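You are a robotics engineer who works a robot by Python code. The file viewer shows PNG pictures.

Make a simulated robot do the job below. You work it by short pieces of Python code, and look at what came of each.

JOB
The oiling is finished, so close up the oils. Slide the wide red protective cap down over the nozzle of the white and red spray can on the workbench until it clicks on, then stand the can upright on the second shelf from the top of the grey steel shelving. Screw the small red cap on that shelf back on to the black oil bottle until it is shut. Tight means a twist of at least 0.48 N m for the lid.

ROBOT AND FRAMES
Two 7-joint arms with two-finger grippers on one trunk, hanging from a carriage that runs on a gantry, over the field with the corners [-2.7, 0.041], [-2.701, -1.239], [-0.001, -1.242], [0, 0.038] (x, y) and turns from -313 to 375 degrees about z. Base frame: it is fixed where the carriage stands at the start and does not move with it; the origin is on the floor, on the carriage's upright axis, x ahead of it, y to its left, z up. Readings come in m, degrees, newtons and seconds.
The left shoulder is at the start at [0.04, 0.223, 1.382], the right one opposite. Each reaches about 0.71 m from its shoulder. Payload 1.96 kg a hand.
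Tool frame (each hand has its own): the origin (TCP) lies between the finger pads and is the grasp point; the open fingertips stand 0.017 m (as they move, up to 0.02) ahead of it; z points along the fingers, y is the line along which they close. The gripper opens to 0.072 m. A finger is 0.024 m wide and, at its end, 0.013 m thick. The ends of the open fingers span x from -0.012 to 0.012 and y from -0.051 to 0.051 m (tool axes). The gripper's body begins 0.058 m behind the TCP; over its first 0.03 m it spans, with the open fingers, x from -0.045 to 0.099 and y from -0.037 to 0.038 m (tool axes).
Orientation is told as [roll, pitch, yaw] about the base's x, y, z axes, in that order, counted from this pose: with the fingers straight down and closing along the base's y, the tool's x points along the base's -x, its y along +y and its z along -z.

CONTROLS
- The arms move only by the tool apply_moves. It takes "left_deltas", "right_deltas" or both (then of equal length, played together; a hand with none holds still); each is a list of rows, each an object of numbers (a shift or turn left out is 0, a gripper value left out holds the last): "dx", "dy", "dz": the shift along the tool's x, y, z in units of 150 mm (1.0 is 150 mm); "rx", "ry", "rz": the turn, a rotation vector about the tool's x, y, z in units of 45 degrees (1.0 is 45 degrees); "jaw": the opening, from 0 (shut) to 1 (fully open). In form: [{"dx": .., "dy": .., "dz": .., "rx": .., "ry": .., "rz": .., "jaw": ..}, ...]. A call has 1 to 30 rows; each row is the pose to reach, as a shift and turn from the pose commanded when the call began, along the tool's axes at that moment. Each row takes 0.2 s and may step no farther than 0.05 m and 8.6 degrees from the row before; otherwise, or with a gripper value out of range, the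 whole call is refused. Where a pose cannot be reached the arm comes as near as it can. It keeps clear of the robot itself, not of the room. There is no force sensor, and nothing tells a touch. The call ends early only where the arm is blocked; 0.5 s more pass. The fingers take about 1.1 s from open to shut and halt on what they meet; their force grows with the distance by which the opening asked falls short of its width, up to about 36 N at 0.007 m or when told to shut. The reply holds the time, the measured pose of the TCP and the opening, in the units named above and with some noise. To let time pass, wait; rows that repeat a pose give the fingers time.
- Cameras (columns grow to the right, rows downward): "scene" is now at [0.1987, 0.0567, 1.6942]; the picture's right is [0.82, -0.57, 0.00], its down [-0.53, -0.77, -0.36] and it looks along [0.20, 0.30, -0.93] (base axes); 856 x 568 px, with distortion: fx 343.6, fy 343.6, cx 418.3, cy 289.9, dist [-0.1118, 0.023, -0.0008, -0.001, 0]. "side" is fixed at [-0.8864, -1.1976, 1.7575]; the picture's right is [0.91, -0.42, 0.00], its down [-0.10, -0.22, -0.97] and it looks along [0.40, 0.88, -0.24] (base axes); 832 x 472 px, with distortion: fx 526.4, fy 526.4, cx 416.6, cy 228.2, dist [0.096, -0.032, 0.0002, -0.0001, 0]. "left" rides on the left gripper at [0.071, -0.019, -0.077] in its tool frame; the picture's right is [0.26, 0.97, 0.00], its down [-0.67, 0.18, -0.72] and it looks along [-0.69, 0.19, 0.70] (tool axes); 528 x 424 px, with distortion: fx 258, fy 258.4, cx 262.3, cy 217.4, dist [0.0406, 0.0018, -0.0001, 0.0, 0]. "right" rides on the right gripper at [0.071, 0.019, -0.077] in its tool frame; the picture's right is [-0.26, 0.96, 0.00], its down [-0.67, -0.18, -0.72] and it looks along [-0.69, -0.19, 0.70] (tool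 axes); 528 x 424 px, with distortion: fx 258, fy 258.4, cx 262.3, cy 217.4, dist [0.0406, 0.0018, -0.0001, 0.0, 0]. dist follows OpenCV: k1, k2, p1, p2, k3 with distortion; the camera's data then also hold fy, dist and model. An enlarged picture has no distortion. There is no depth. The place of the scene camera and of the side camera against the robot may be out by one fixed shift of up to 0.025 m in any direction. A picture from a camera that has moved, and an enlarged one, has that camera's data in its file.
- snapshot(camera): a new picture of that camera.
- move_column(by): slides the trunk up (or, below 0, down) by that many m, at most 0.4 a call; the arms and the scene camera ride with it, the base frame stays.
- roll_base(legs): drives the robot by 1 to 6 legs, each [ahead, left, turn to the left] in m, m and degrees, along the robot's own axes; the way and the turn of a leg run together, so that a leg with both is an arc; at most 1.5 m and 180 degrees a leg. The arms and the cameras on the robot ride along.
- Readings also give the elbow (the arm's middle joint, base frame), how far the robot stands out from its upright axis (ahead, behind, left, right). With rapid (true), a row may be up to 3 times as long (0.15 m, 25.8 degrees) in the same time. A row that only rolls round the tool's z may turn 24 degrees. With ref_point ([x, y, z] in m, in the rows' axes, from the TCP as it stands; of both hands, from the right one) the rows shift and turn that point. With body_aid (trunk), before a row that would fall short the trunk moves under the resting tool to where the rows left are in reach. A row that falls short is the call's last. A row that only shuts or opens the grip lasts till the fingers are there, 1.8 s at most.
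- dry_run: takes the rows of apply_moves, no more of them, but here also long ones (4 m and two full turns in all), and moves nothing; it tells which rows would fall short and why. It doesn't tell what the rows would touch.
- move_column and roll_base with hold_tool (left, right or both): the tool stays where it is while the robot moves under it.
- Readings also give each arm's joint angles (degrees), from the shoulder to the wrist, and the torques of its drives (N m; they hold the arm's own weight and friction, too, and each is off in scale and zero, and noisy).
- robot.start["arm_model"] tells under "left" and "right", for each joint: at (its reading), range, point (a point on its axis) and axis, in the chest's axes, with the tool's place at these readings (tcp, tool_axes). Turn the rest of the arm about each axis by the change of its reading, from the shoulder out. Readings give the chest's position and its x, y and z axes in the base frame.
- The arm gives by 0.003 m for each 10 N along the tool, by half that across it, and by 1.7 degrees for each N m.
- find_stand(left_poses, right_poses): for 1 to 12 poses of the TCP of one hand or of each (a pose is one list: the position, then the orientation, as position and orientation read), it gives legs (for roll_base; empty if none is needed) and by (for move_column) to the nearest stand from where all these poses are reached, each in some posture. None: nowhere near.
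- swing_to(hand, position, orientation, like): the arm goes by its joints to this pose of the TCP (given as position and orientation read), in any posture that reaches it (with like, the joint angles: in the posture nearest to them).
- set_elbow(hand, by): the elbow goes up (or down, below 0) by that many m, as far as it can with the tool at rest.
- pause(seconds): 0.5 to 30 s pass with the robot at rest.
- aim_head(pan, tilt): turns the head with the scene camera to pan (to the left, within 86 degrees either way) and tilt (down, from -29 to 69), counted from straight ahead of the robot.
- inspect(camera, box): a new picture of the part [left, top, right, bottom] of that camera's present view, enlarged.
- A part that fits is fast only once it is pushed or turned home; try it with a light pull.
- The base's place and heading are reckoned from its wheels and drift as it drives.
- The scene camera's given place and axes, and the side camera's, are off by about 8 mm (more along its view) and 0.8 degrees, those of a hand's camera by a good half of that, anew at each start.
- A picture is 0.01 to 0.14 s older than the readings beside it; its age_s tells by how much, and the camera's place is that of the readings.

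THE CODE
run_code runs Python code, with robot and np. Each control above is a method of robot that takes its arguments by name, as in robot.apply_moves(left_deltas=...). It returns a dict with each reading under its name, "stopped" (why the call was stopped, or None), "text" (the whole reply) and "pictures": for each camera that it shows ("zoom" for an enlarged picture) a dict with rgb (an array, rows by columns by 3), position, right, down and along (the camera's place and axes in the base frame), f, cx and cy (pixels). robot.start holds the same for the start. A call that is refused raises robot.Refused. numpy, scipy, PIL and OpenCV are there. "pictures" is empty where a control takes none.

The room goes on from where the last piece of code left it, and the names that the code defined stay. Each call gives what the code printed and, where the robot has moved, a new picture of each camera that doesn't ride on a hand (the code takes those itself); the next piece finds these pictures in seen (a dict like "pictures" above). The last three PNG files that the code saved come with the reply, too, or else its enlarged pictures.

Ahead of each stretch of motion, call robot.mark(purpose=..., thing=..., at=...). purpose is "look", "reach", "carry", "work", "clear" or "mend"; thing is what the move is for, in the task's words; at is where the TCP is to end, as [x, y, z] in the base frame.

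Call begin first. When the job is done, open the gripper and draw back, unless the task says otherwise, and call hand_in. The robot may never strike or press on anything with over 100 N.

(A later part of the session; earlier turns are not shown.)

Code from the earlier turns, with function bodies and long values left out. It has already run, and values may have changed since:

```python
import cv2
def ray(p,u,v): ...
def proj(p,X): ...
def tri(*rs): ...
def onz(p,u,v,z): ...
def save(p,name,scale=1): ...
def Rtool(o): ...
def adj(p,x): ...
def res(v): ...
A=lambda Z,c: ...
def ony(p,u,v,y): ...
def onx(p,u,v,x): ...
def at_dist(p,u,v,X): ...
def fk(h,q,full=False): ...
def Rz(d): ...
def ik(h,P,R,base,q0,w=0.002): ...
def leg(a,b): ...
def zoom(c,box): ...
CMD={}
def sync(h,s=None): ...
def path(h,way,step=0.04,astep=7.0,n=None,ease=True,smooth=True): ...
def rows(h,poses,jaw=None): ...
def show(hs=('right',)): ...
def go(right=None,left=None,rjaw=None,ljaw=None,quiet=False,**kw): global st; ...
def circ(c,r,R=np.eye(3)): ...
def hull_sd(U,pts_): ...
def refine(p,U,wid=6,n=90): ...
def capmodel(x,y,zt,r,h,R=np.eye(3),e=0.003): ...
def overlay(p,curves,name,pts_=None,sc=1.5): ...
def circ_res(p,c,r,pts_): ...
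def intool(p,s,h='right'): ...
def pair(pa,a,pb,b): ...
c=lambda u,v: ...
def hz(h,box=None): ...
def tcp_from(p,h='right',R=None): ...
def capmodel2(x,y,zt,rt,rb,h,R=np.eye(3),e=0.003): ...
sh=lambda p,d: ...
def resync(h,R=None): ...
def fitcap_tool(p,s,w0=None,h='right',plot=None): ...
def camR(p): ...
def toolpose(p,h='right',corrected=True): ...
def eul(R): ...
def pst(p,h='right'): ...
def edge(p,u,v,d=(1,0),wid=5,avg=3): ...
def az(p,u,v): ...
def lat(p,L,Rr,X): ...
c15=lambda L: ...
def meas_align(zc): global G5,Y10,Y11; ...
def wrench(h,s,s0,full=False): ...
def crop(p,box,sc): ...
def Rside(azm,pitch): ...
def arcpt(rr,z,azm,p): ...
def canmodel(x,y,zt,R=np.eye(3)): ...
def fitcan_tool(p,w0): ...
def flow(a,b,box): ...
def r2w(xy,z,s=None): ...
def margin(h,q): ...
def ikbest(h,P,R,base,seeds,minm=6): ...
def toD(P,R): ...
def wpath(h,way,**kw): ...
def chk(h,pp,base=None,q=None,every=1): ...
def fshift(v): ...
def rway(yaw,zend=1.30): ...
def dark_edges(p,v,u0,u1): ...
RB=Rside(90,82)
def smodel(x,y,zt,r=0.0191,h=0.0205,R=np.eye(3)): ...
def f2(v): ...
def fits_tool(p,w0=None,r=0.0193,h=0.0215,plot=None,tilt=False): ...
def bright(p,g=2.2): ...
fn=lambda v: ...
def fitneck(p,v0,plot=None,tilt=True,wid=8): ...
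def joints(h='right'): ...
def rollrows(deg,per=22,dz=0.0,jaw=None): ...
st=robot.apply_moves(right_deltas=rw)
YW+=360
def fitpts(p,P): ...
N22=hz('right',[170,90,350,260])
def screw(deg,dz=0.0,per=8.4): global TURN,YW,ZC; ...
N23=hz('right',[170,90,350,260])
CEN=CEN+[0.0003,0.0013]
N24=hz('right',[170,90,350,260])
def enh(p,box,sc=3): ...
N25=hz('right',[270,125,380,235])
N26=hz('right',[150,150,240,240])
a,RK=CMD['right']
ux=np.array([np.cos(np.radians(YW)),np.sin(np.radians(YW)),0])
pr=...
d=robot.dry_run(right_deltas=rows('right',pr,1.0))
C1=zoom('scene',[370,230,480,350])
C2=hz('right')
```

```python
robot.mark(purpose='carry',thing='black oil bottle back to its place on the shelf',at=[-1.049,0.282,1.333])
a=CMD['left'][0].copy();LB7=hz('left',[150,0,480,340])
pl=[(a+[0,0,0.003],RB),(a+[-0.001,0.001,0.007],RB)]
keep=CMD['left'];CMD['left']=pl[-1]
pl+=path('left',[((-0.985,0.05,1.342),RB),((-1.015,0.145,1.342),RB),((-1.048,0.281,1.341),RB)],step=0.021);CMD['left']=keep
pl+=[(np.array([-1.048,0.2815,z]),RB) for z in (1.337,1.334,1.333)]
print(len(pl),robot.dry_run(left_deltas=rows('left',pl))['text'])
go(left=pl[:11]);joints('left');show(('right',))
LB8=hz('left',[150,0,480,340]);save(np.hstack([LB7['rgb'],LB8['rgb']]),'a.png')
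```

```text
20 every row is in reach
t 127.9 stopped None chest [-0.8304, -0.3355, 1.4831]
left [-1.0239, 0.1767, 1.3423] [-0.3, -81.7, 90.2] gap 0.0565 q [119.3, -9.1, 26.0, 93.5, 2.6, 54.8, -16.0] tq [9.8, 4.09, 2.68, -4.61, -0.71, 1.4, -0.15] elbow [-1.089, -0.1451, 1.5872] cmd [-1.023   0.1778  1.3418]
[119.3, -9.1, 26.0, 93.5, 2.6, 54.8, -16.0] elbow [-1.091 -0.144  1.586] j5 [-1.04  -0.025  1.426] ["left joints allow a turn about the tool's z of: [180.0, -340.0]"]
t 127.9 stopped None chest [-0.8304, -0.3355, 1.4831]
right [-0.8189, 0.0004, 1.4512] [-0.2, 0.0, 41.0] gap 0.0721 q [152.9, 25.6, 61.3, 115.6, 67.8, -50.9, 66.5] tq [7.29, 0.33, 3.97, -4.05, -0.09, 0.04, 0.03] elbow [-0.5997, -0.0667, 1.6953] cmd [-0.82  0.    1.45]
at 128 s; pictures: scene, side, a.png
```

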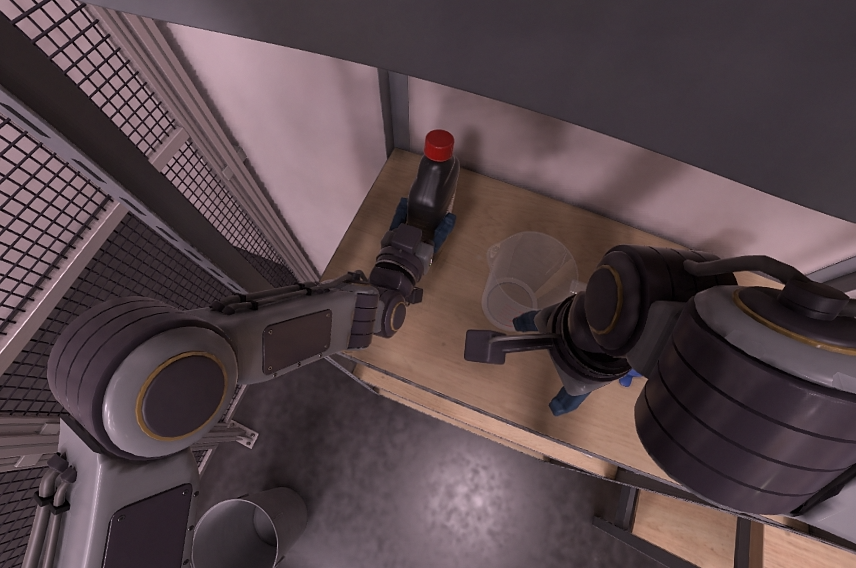

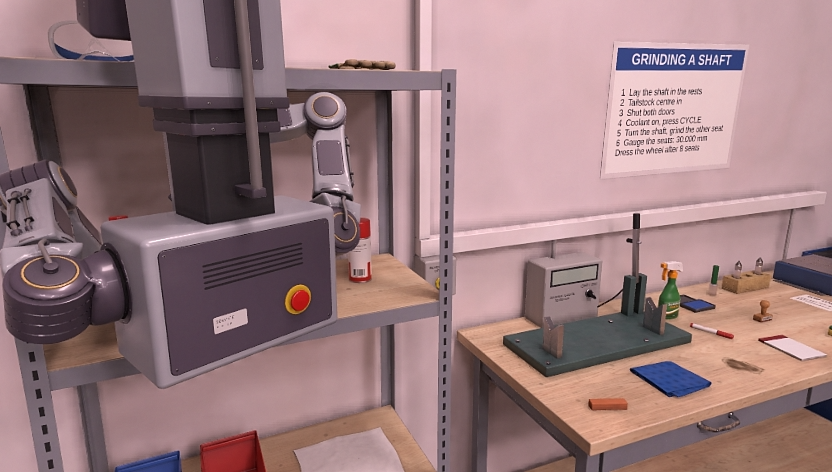

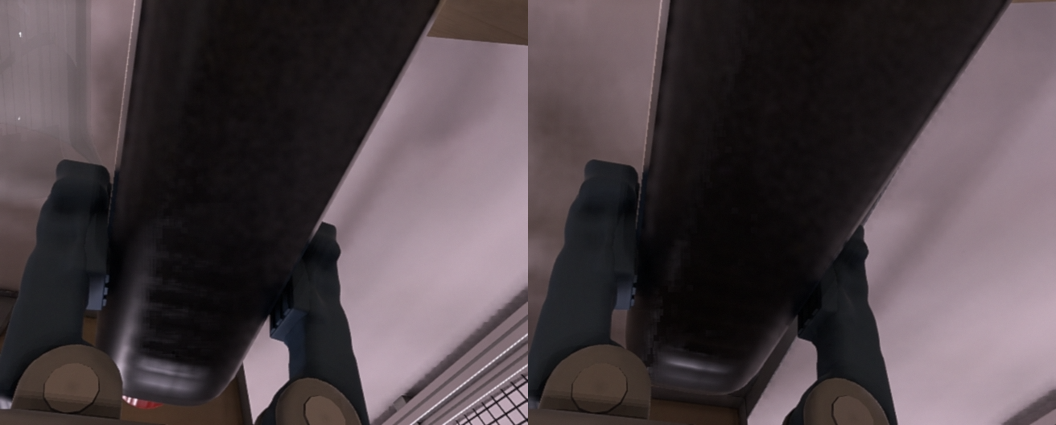

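```python
print(len(pl))
for P,R in pl[10:]:
    print(np.round(P,4))
print(CMD['left'][0])
print({k:v for k,v in st.items() if k not in ('pictures','text')})
p=robot.snapshot(camera='left')['pictures']['left']
save(p,'l.png',2)
zoom('scene',[300,60,520,300])
```

```text
20
[-1.023   0.1778  1.3418]
[-1.0279  0.1981  1.3416]
[-1.0328  0.2183  1.3415]
[-1.0377  0.2385  1.3413]
[-1.0423  0.2575  1.3412]
[-1.0458  0.2719  1.3411]
[-1.048  0.281  1.341]
[-1.048   0.2815  1.337 ]
[-1.048   0.2815  1.334 ]
[-1.048   0.2815  1.333 ]
[-1.023   0.1778  1.3418]
{'stopped': None, 'time': 127.9, 'left_position': [-1.0239, 0.1767, 1.3423], 'left_orientation': [-0.3, -81.7, 90.2], 'left_finger_gap': 0.0565, 'left_joint angles': [119.3, -9.1, 26.0, 93.5, 2.6, 54.8, -16.0], 'left_joint torques': [9.8, 4.09, 2.68, -4.61, -0.71, 1.4, -0.15], 'left_elbow': [-1.089, -0.1451, 1.5872], 'right_position': [-0.8189, 0.0004, 1.4512], 'right_orientation': [-0.2, 0.0, 41.0], 'right_finger_gap': 0.0721, 'right_joint angles': [152.9, 25.6, 61.3, 115.6, 67.8, -50.9, 66.5], 'right_joint torques': [7.29, 0.33, 3.97, -4.05, -0.09, 0.04, 0.03], 'right_elbow': [-0.5997, -0.0667, 1.6953], "left joints allow a turn about the tool's z of": [180.0, -340.0], 'trunk travel left (down, up)': [-0.806, 0.034], 'robot x, y, heading': [-0.8317, -0.3349, 112.2], 'stands out': [0.582, 0.094, 0.281, 0.38], 'chest position': [-0.8304, -0.3355, 1.4831], 'chest axes': [[-0.3744, 0.9273, -0.0003], [-0.9273, -0.3744, 0.0], [-0.0001, 0.0003, 1.0]], 'head pan, tilt': [0.1, 68.4]}
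at 128 s; pictures: l.png
```

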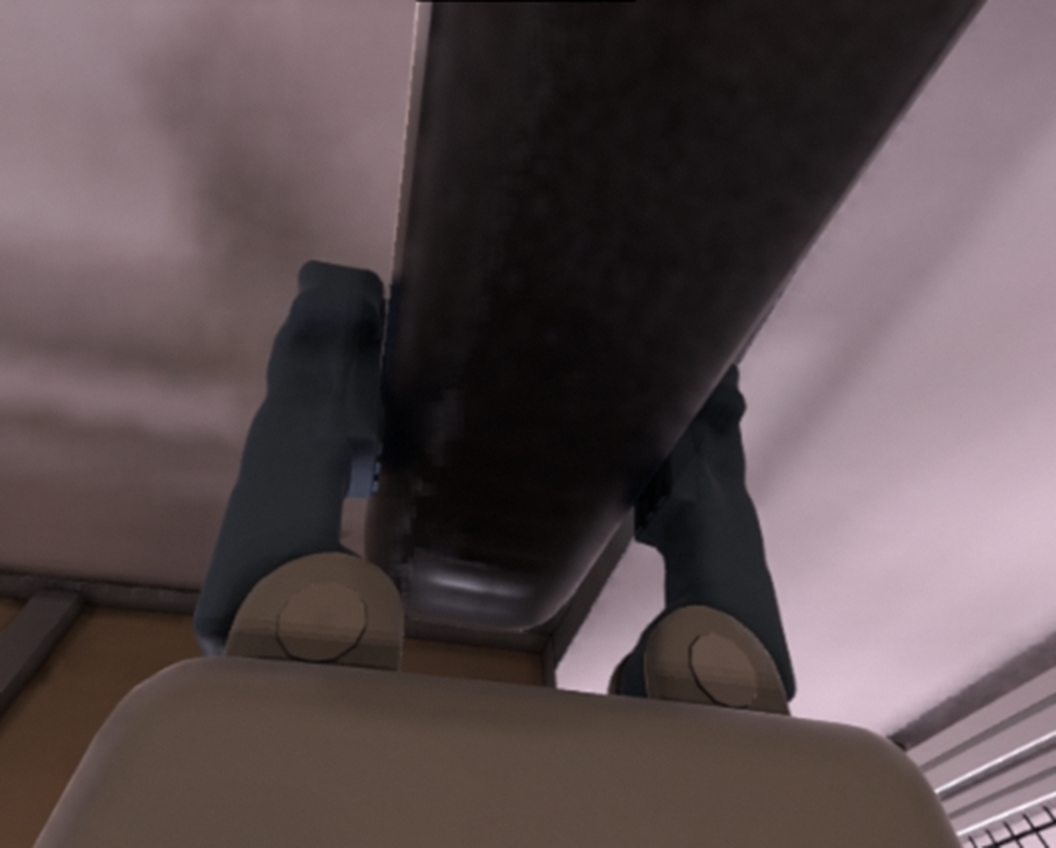

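```python
robot.mark(purpose='carry',thing='black oil bottle',at=[-1.048,0.2815,1.333])
go(left=pl[11:])
joints('left')
zoom('scene',[300,60,520,300])
```

```text
t 130.0 stopped None chest [-0.8305, -0.3354, 1.4831]
left [-1.0479, 0.281, 1.3343] [1.4, -82.4, 88.6] gap 0.0565 q [100.3, -14.7, 18.9, 49.3, -2.1, 30.6, -17.7] tq [9.64, 1.06, 1.34, -4.13, -0.71, 0.41, 0.01] elbow [-1.0752, -0.1216, 1.505] cmd [-1.048   0.2815  1.333 ]
[100.3, -14.7, 18.9, 49.3, -2.1, 30.6, -17.7] elbow [-1.076 -0.121  1.502] j5 [-1.06   0.056  1.399] ["left joints allow a turn about the tool's z of: [170.0, -330.0]"]
at 130 s; pictures: scene, side, 334_zoom.png
```

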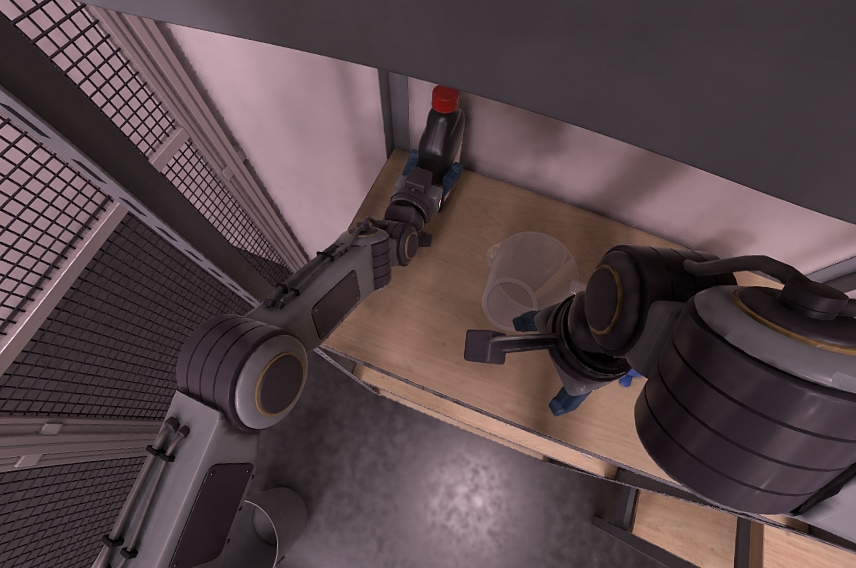

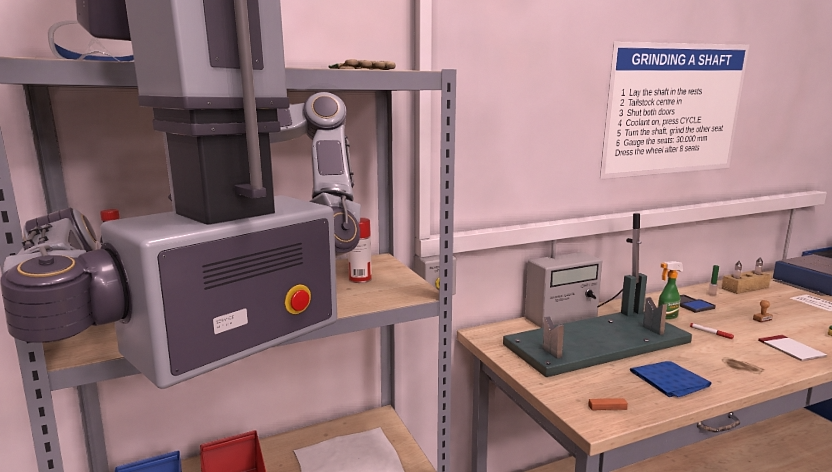

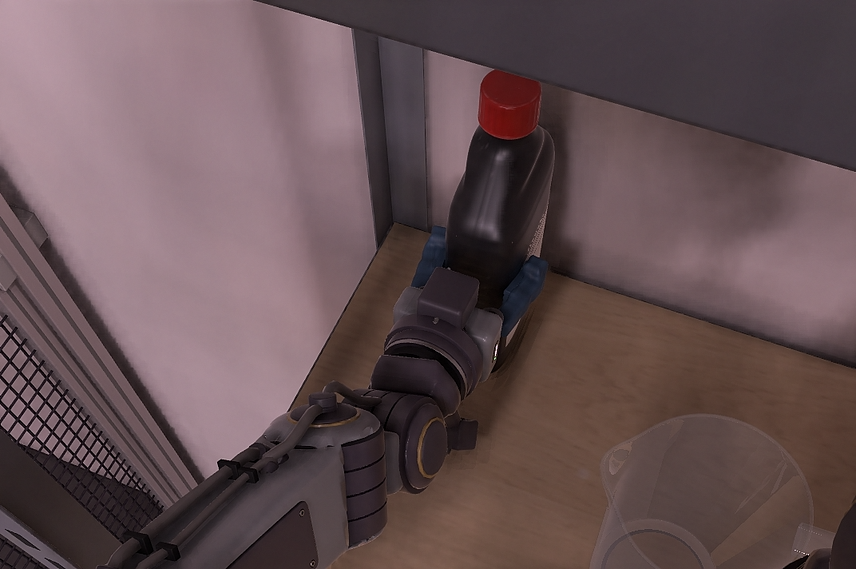

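```python
tgt=[(np.array([-1.048,0.225,1.338]),RB),(np.array([-1.035,0.17,1.35]),RB)]
pp=path('left',tgt,step=0.022)
print(robot.dry_run(left_deltas=rows('left',pp))['text'][:400])
robot.mark(purpose='clear',thing='black oil bottle',at=[-1.035,0.17,1.35])
go(left=[CMD['left']],ljaw=1)
p=robot.snapshot(camera='left')['pictures']['left']
save(p,'l.png',2)
zoom('scene',[370,70,500,220])
```

```text
every row is in reach
t 130.7 stopped None chest [-0.8305, -0.3353, 1.4831]
left [-1.0476, 0.2812, 1.3325] [0.0, -81.9, 90.0] gap 0.0716 q [99.9, -14.9, 19.1, 48.9, -1.8, 30.1, -17.6] tq [10.87, 1.91, 1.63, -4.62, -0.77, 0.76, 0.01] elbow [-1.0735, -0.1228, 1.5021] cmd [-1.048   0.2815  1.333 ]
at 131 s; pictures: scene, side, l.png
```

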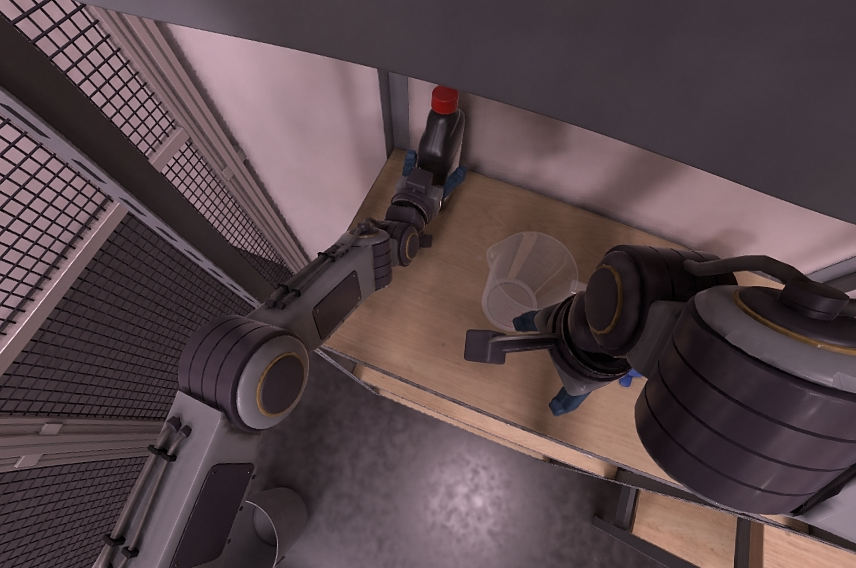

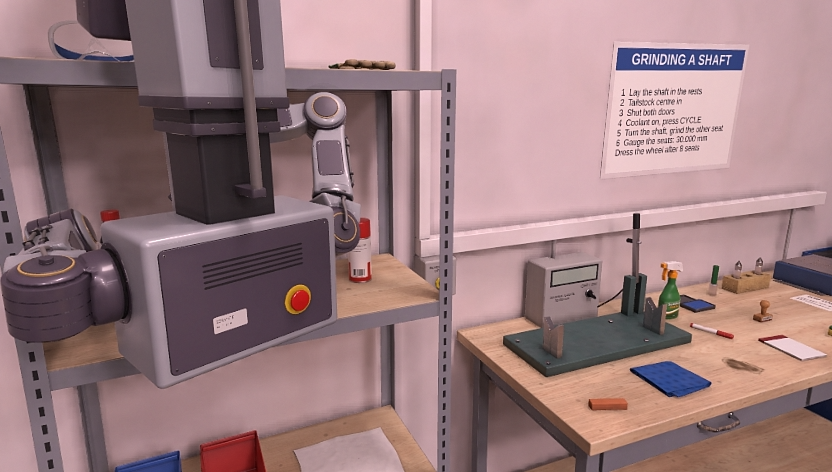

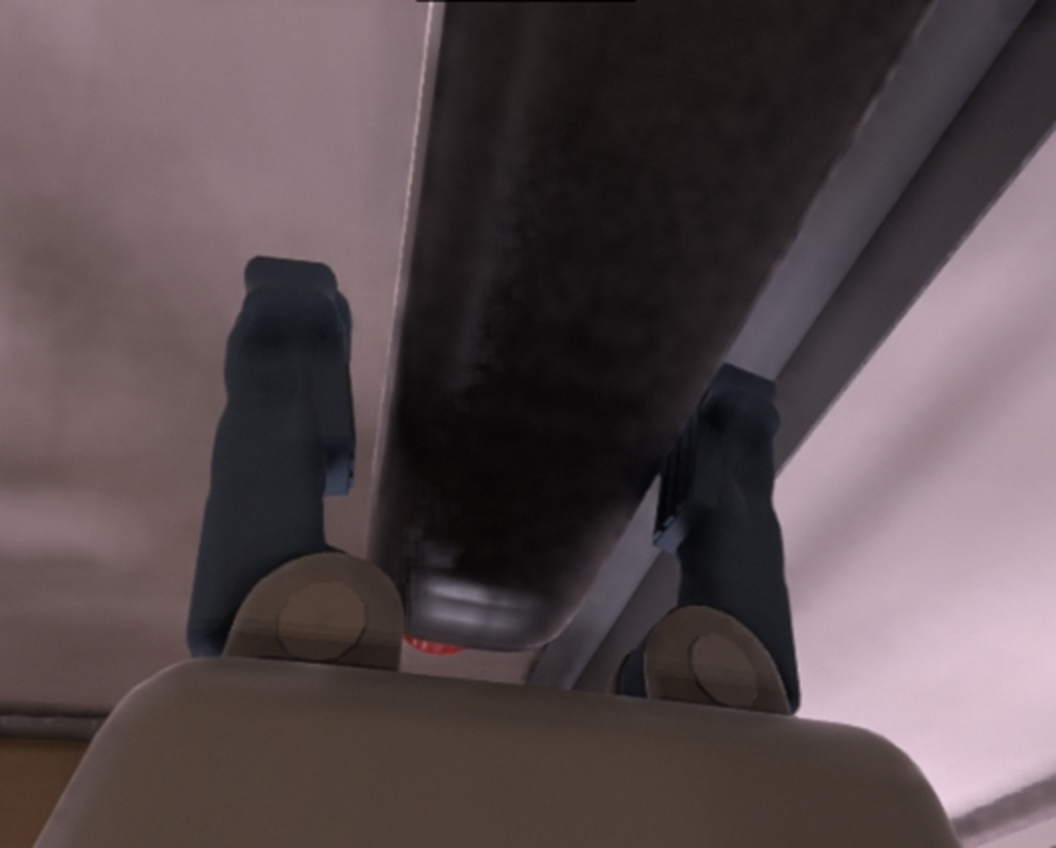

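```python
go(left=pp)
p=robot.snapshot(camera='left')['pictures']['left']
save(p,'l.png',2)
z=robot.inspect(camera='scene',box=[370,70,500,220])['pictures']['zoom']; save(z,'b.png',1)
z=robot.inspect(camera='side',box=[320,200,420,295])['pictures']['zoom']; save(z,'c.png',1)
```

```text
t 132.7 stopped None chest [-0.8305, -0.3353, 1.4831]
left [-1.036, 0.1694, 1.3496] [-0.1, -81.9, 90.1] gap 0.0716 q [122.1, -8.0, 24.0, 96.5, 0.1, 55.0, -16.1] tq [9.04, 4.03, 2.25, -3.13, -0.57, 0.91, -0.02] elbow [-1.0948, -0.151, 1.5977] cmd [-1.035  0.17   1.35 ]
at 133 s; pictures: scene, side, l.png, b.png, c.png
```

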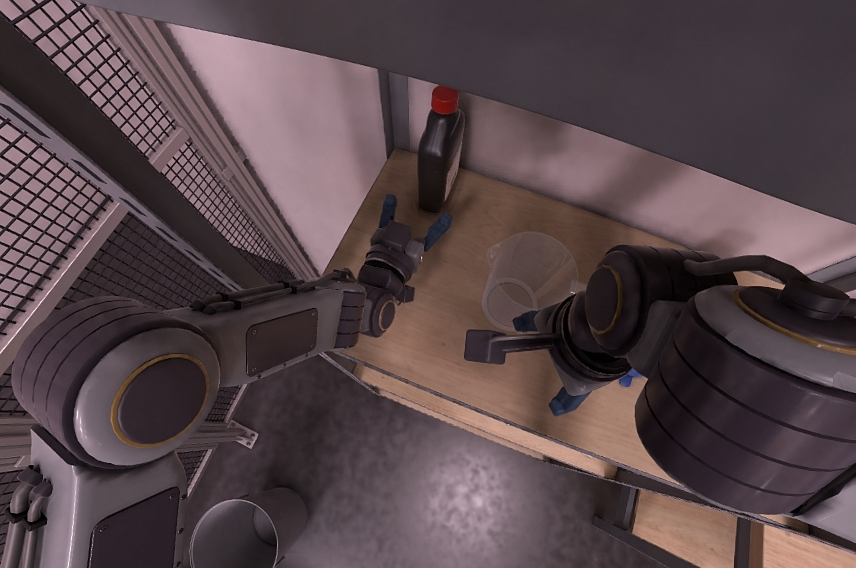

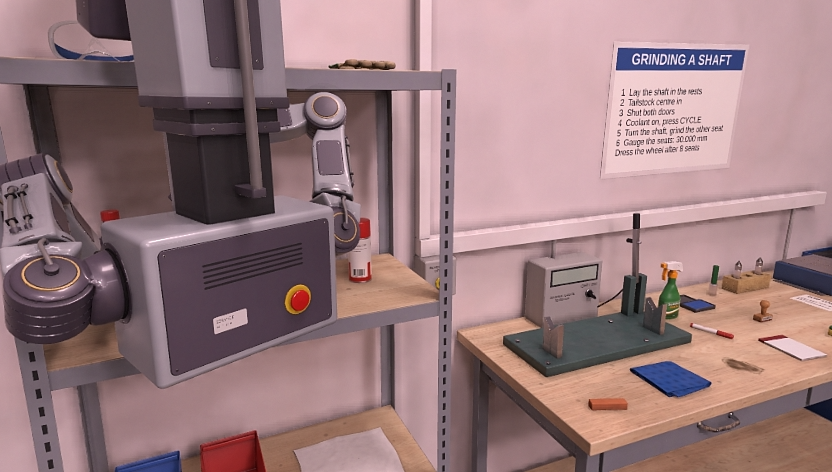

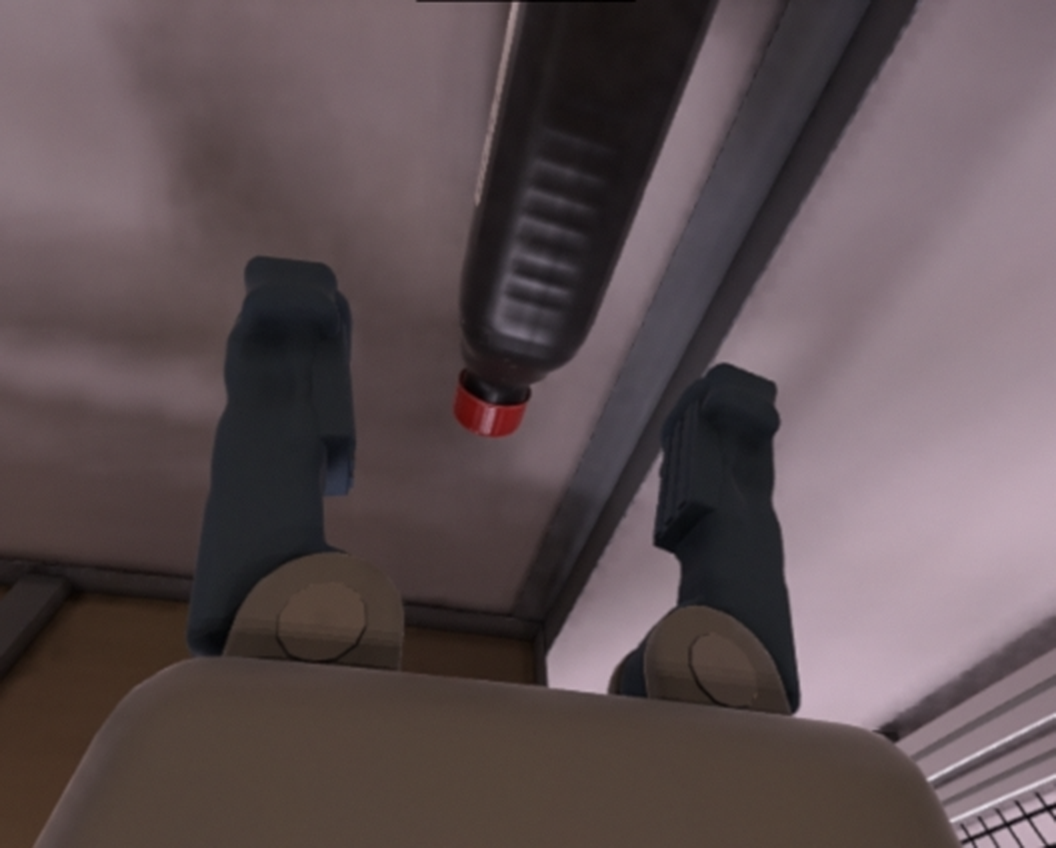

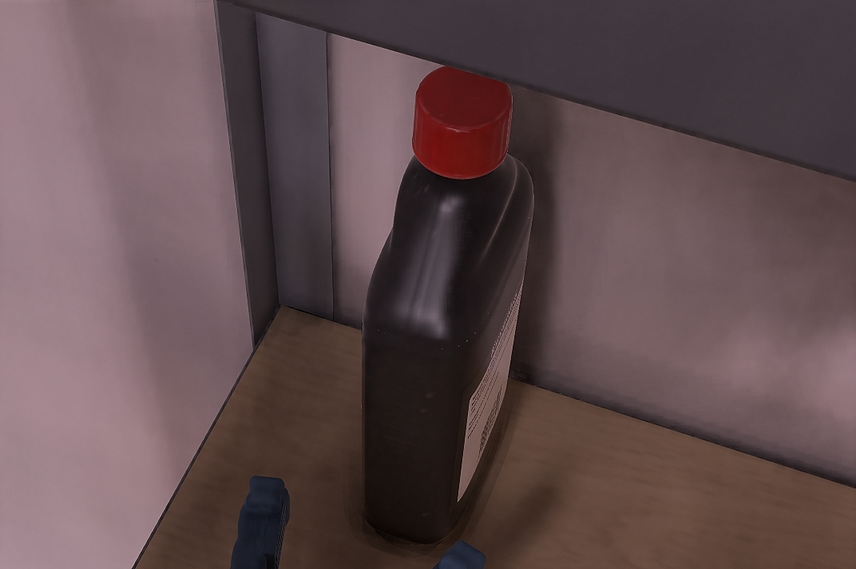

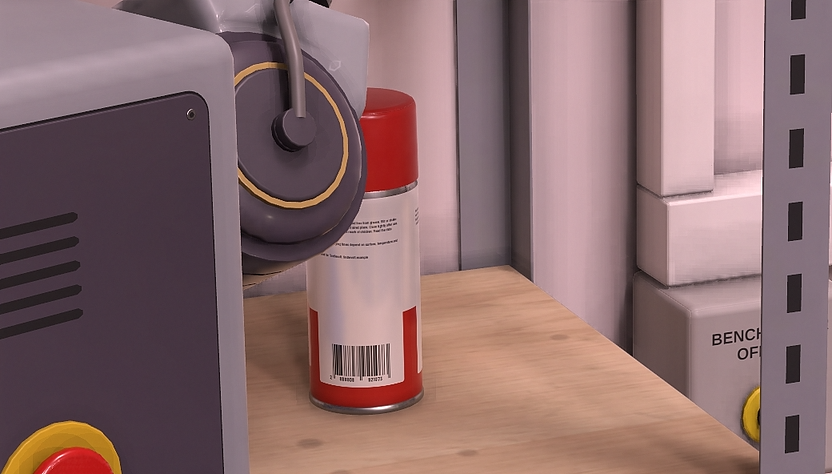

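```python
import cv2
def redray(cam,box):
    z=robot.inspect(camera=cam,box=box)['pictures']['zoom']
    im=z['rgb'].astype(float)
    m=(im[...,0]>70)&(im[...,0]>2.2*im[...,1])&(im[...,0]>2.0*im[...,2])
    n,lab,s,c=cv2.connectedComponentsWithStats(m.astype(np.uint8))
    k=1+np.argmax(s[1:,4]); u,v=c[k]
    d=np.array(z['along'])+np.array(z['right'])*(u-z['cx'])/z['f']+np.array(z['down'])*(v-z['cy'])/z['f']
    return np.array(z['position']),d/np.linalg.norm(d),z
a=redray('scene',[410,70,480,130]); b=redray('left',[205,165,290,235])
A=np.zeros((3,3));B=np.zeros(3)
for o,d,_ in(a,b):
    M=np.eye(3)-np.outer(d,d);A+=M;B+=M@o
print('cap centre',np.linalg.solve(A,B).round(3))
save(b[2],'b.png',1)
p=robot.snapshot(camera='right')['pictures']['right']; save(p,'r.png',2)
z=robot.inspect(camera='scene',box=[460,210,680,420])['pictures']['zoom']; save(z,'c.png',1)
```

```text
cap centre [-1.044  0.299  1.444]
at 133 s; pictures: b.png, r.png, c.png
```

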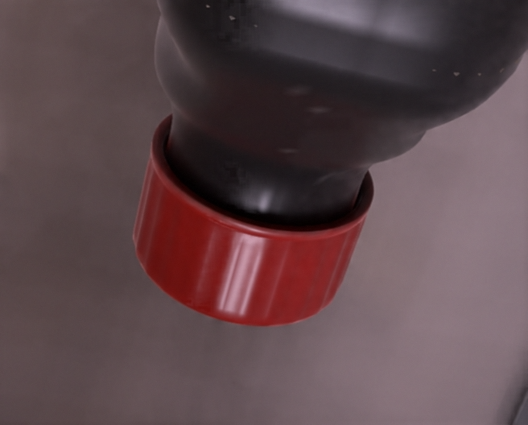

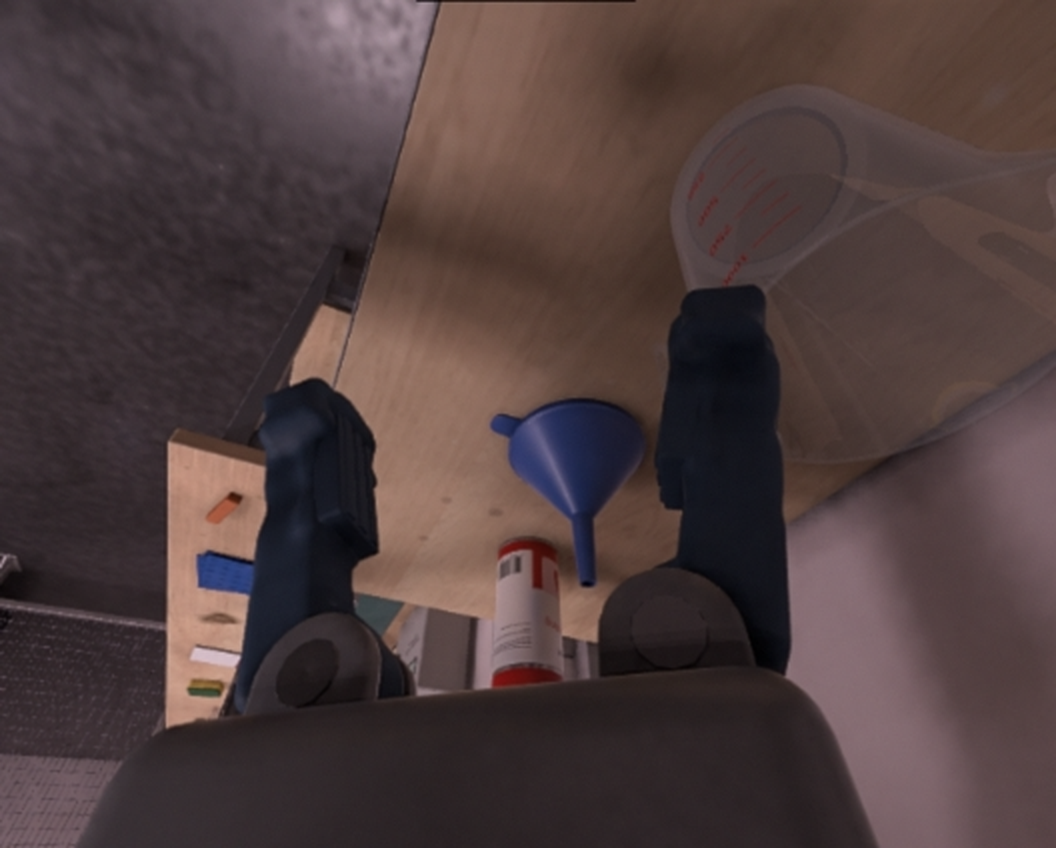

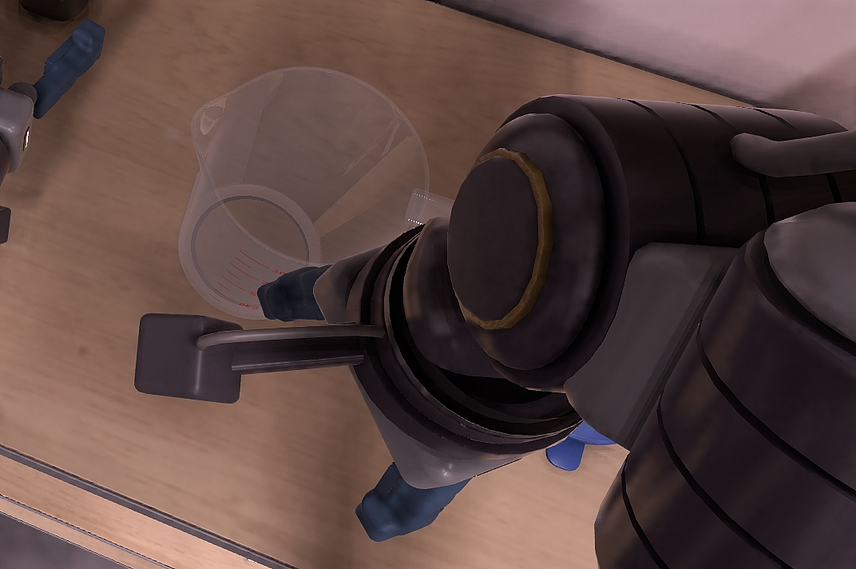

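Request:
hand_in()

```text
Handed in.
```

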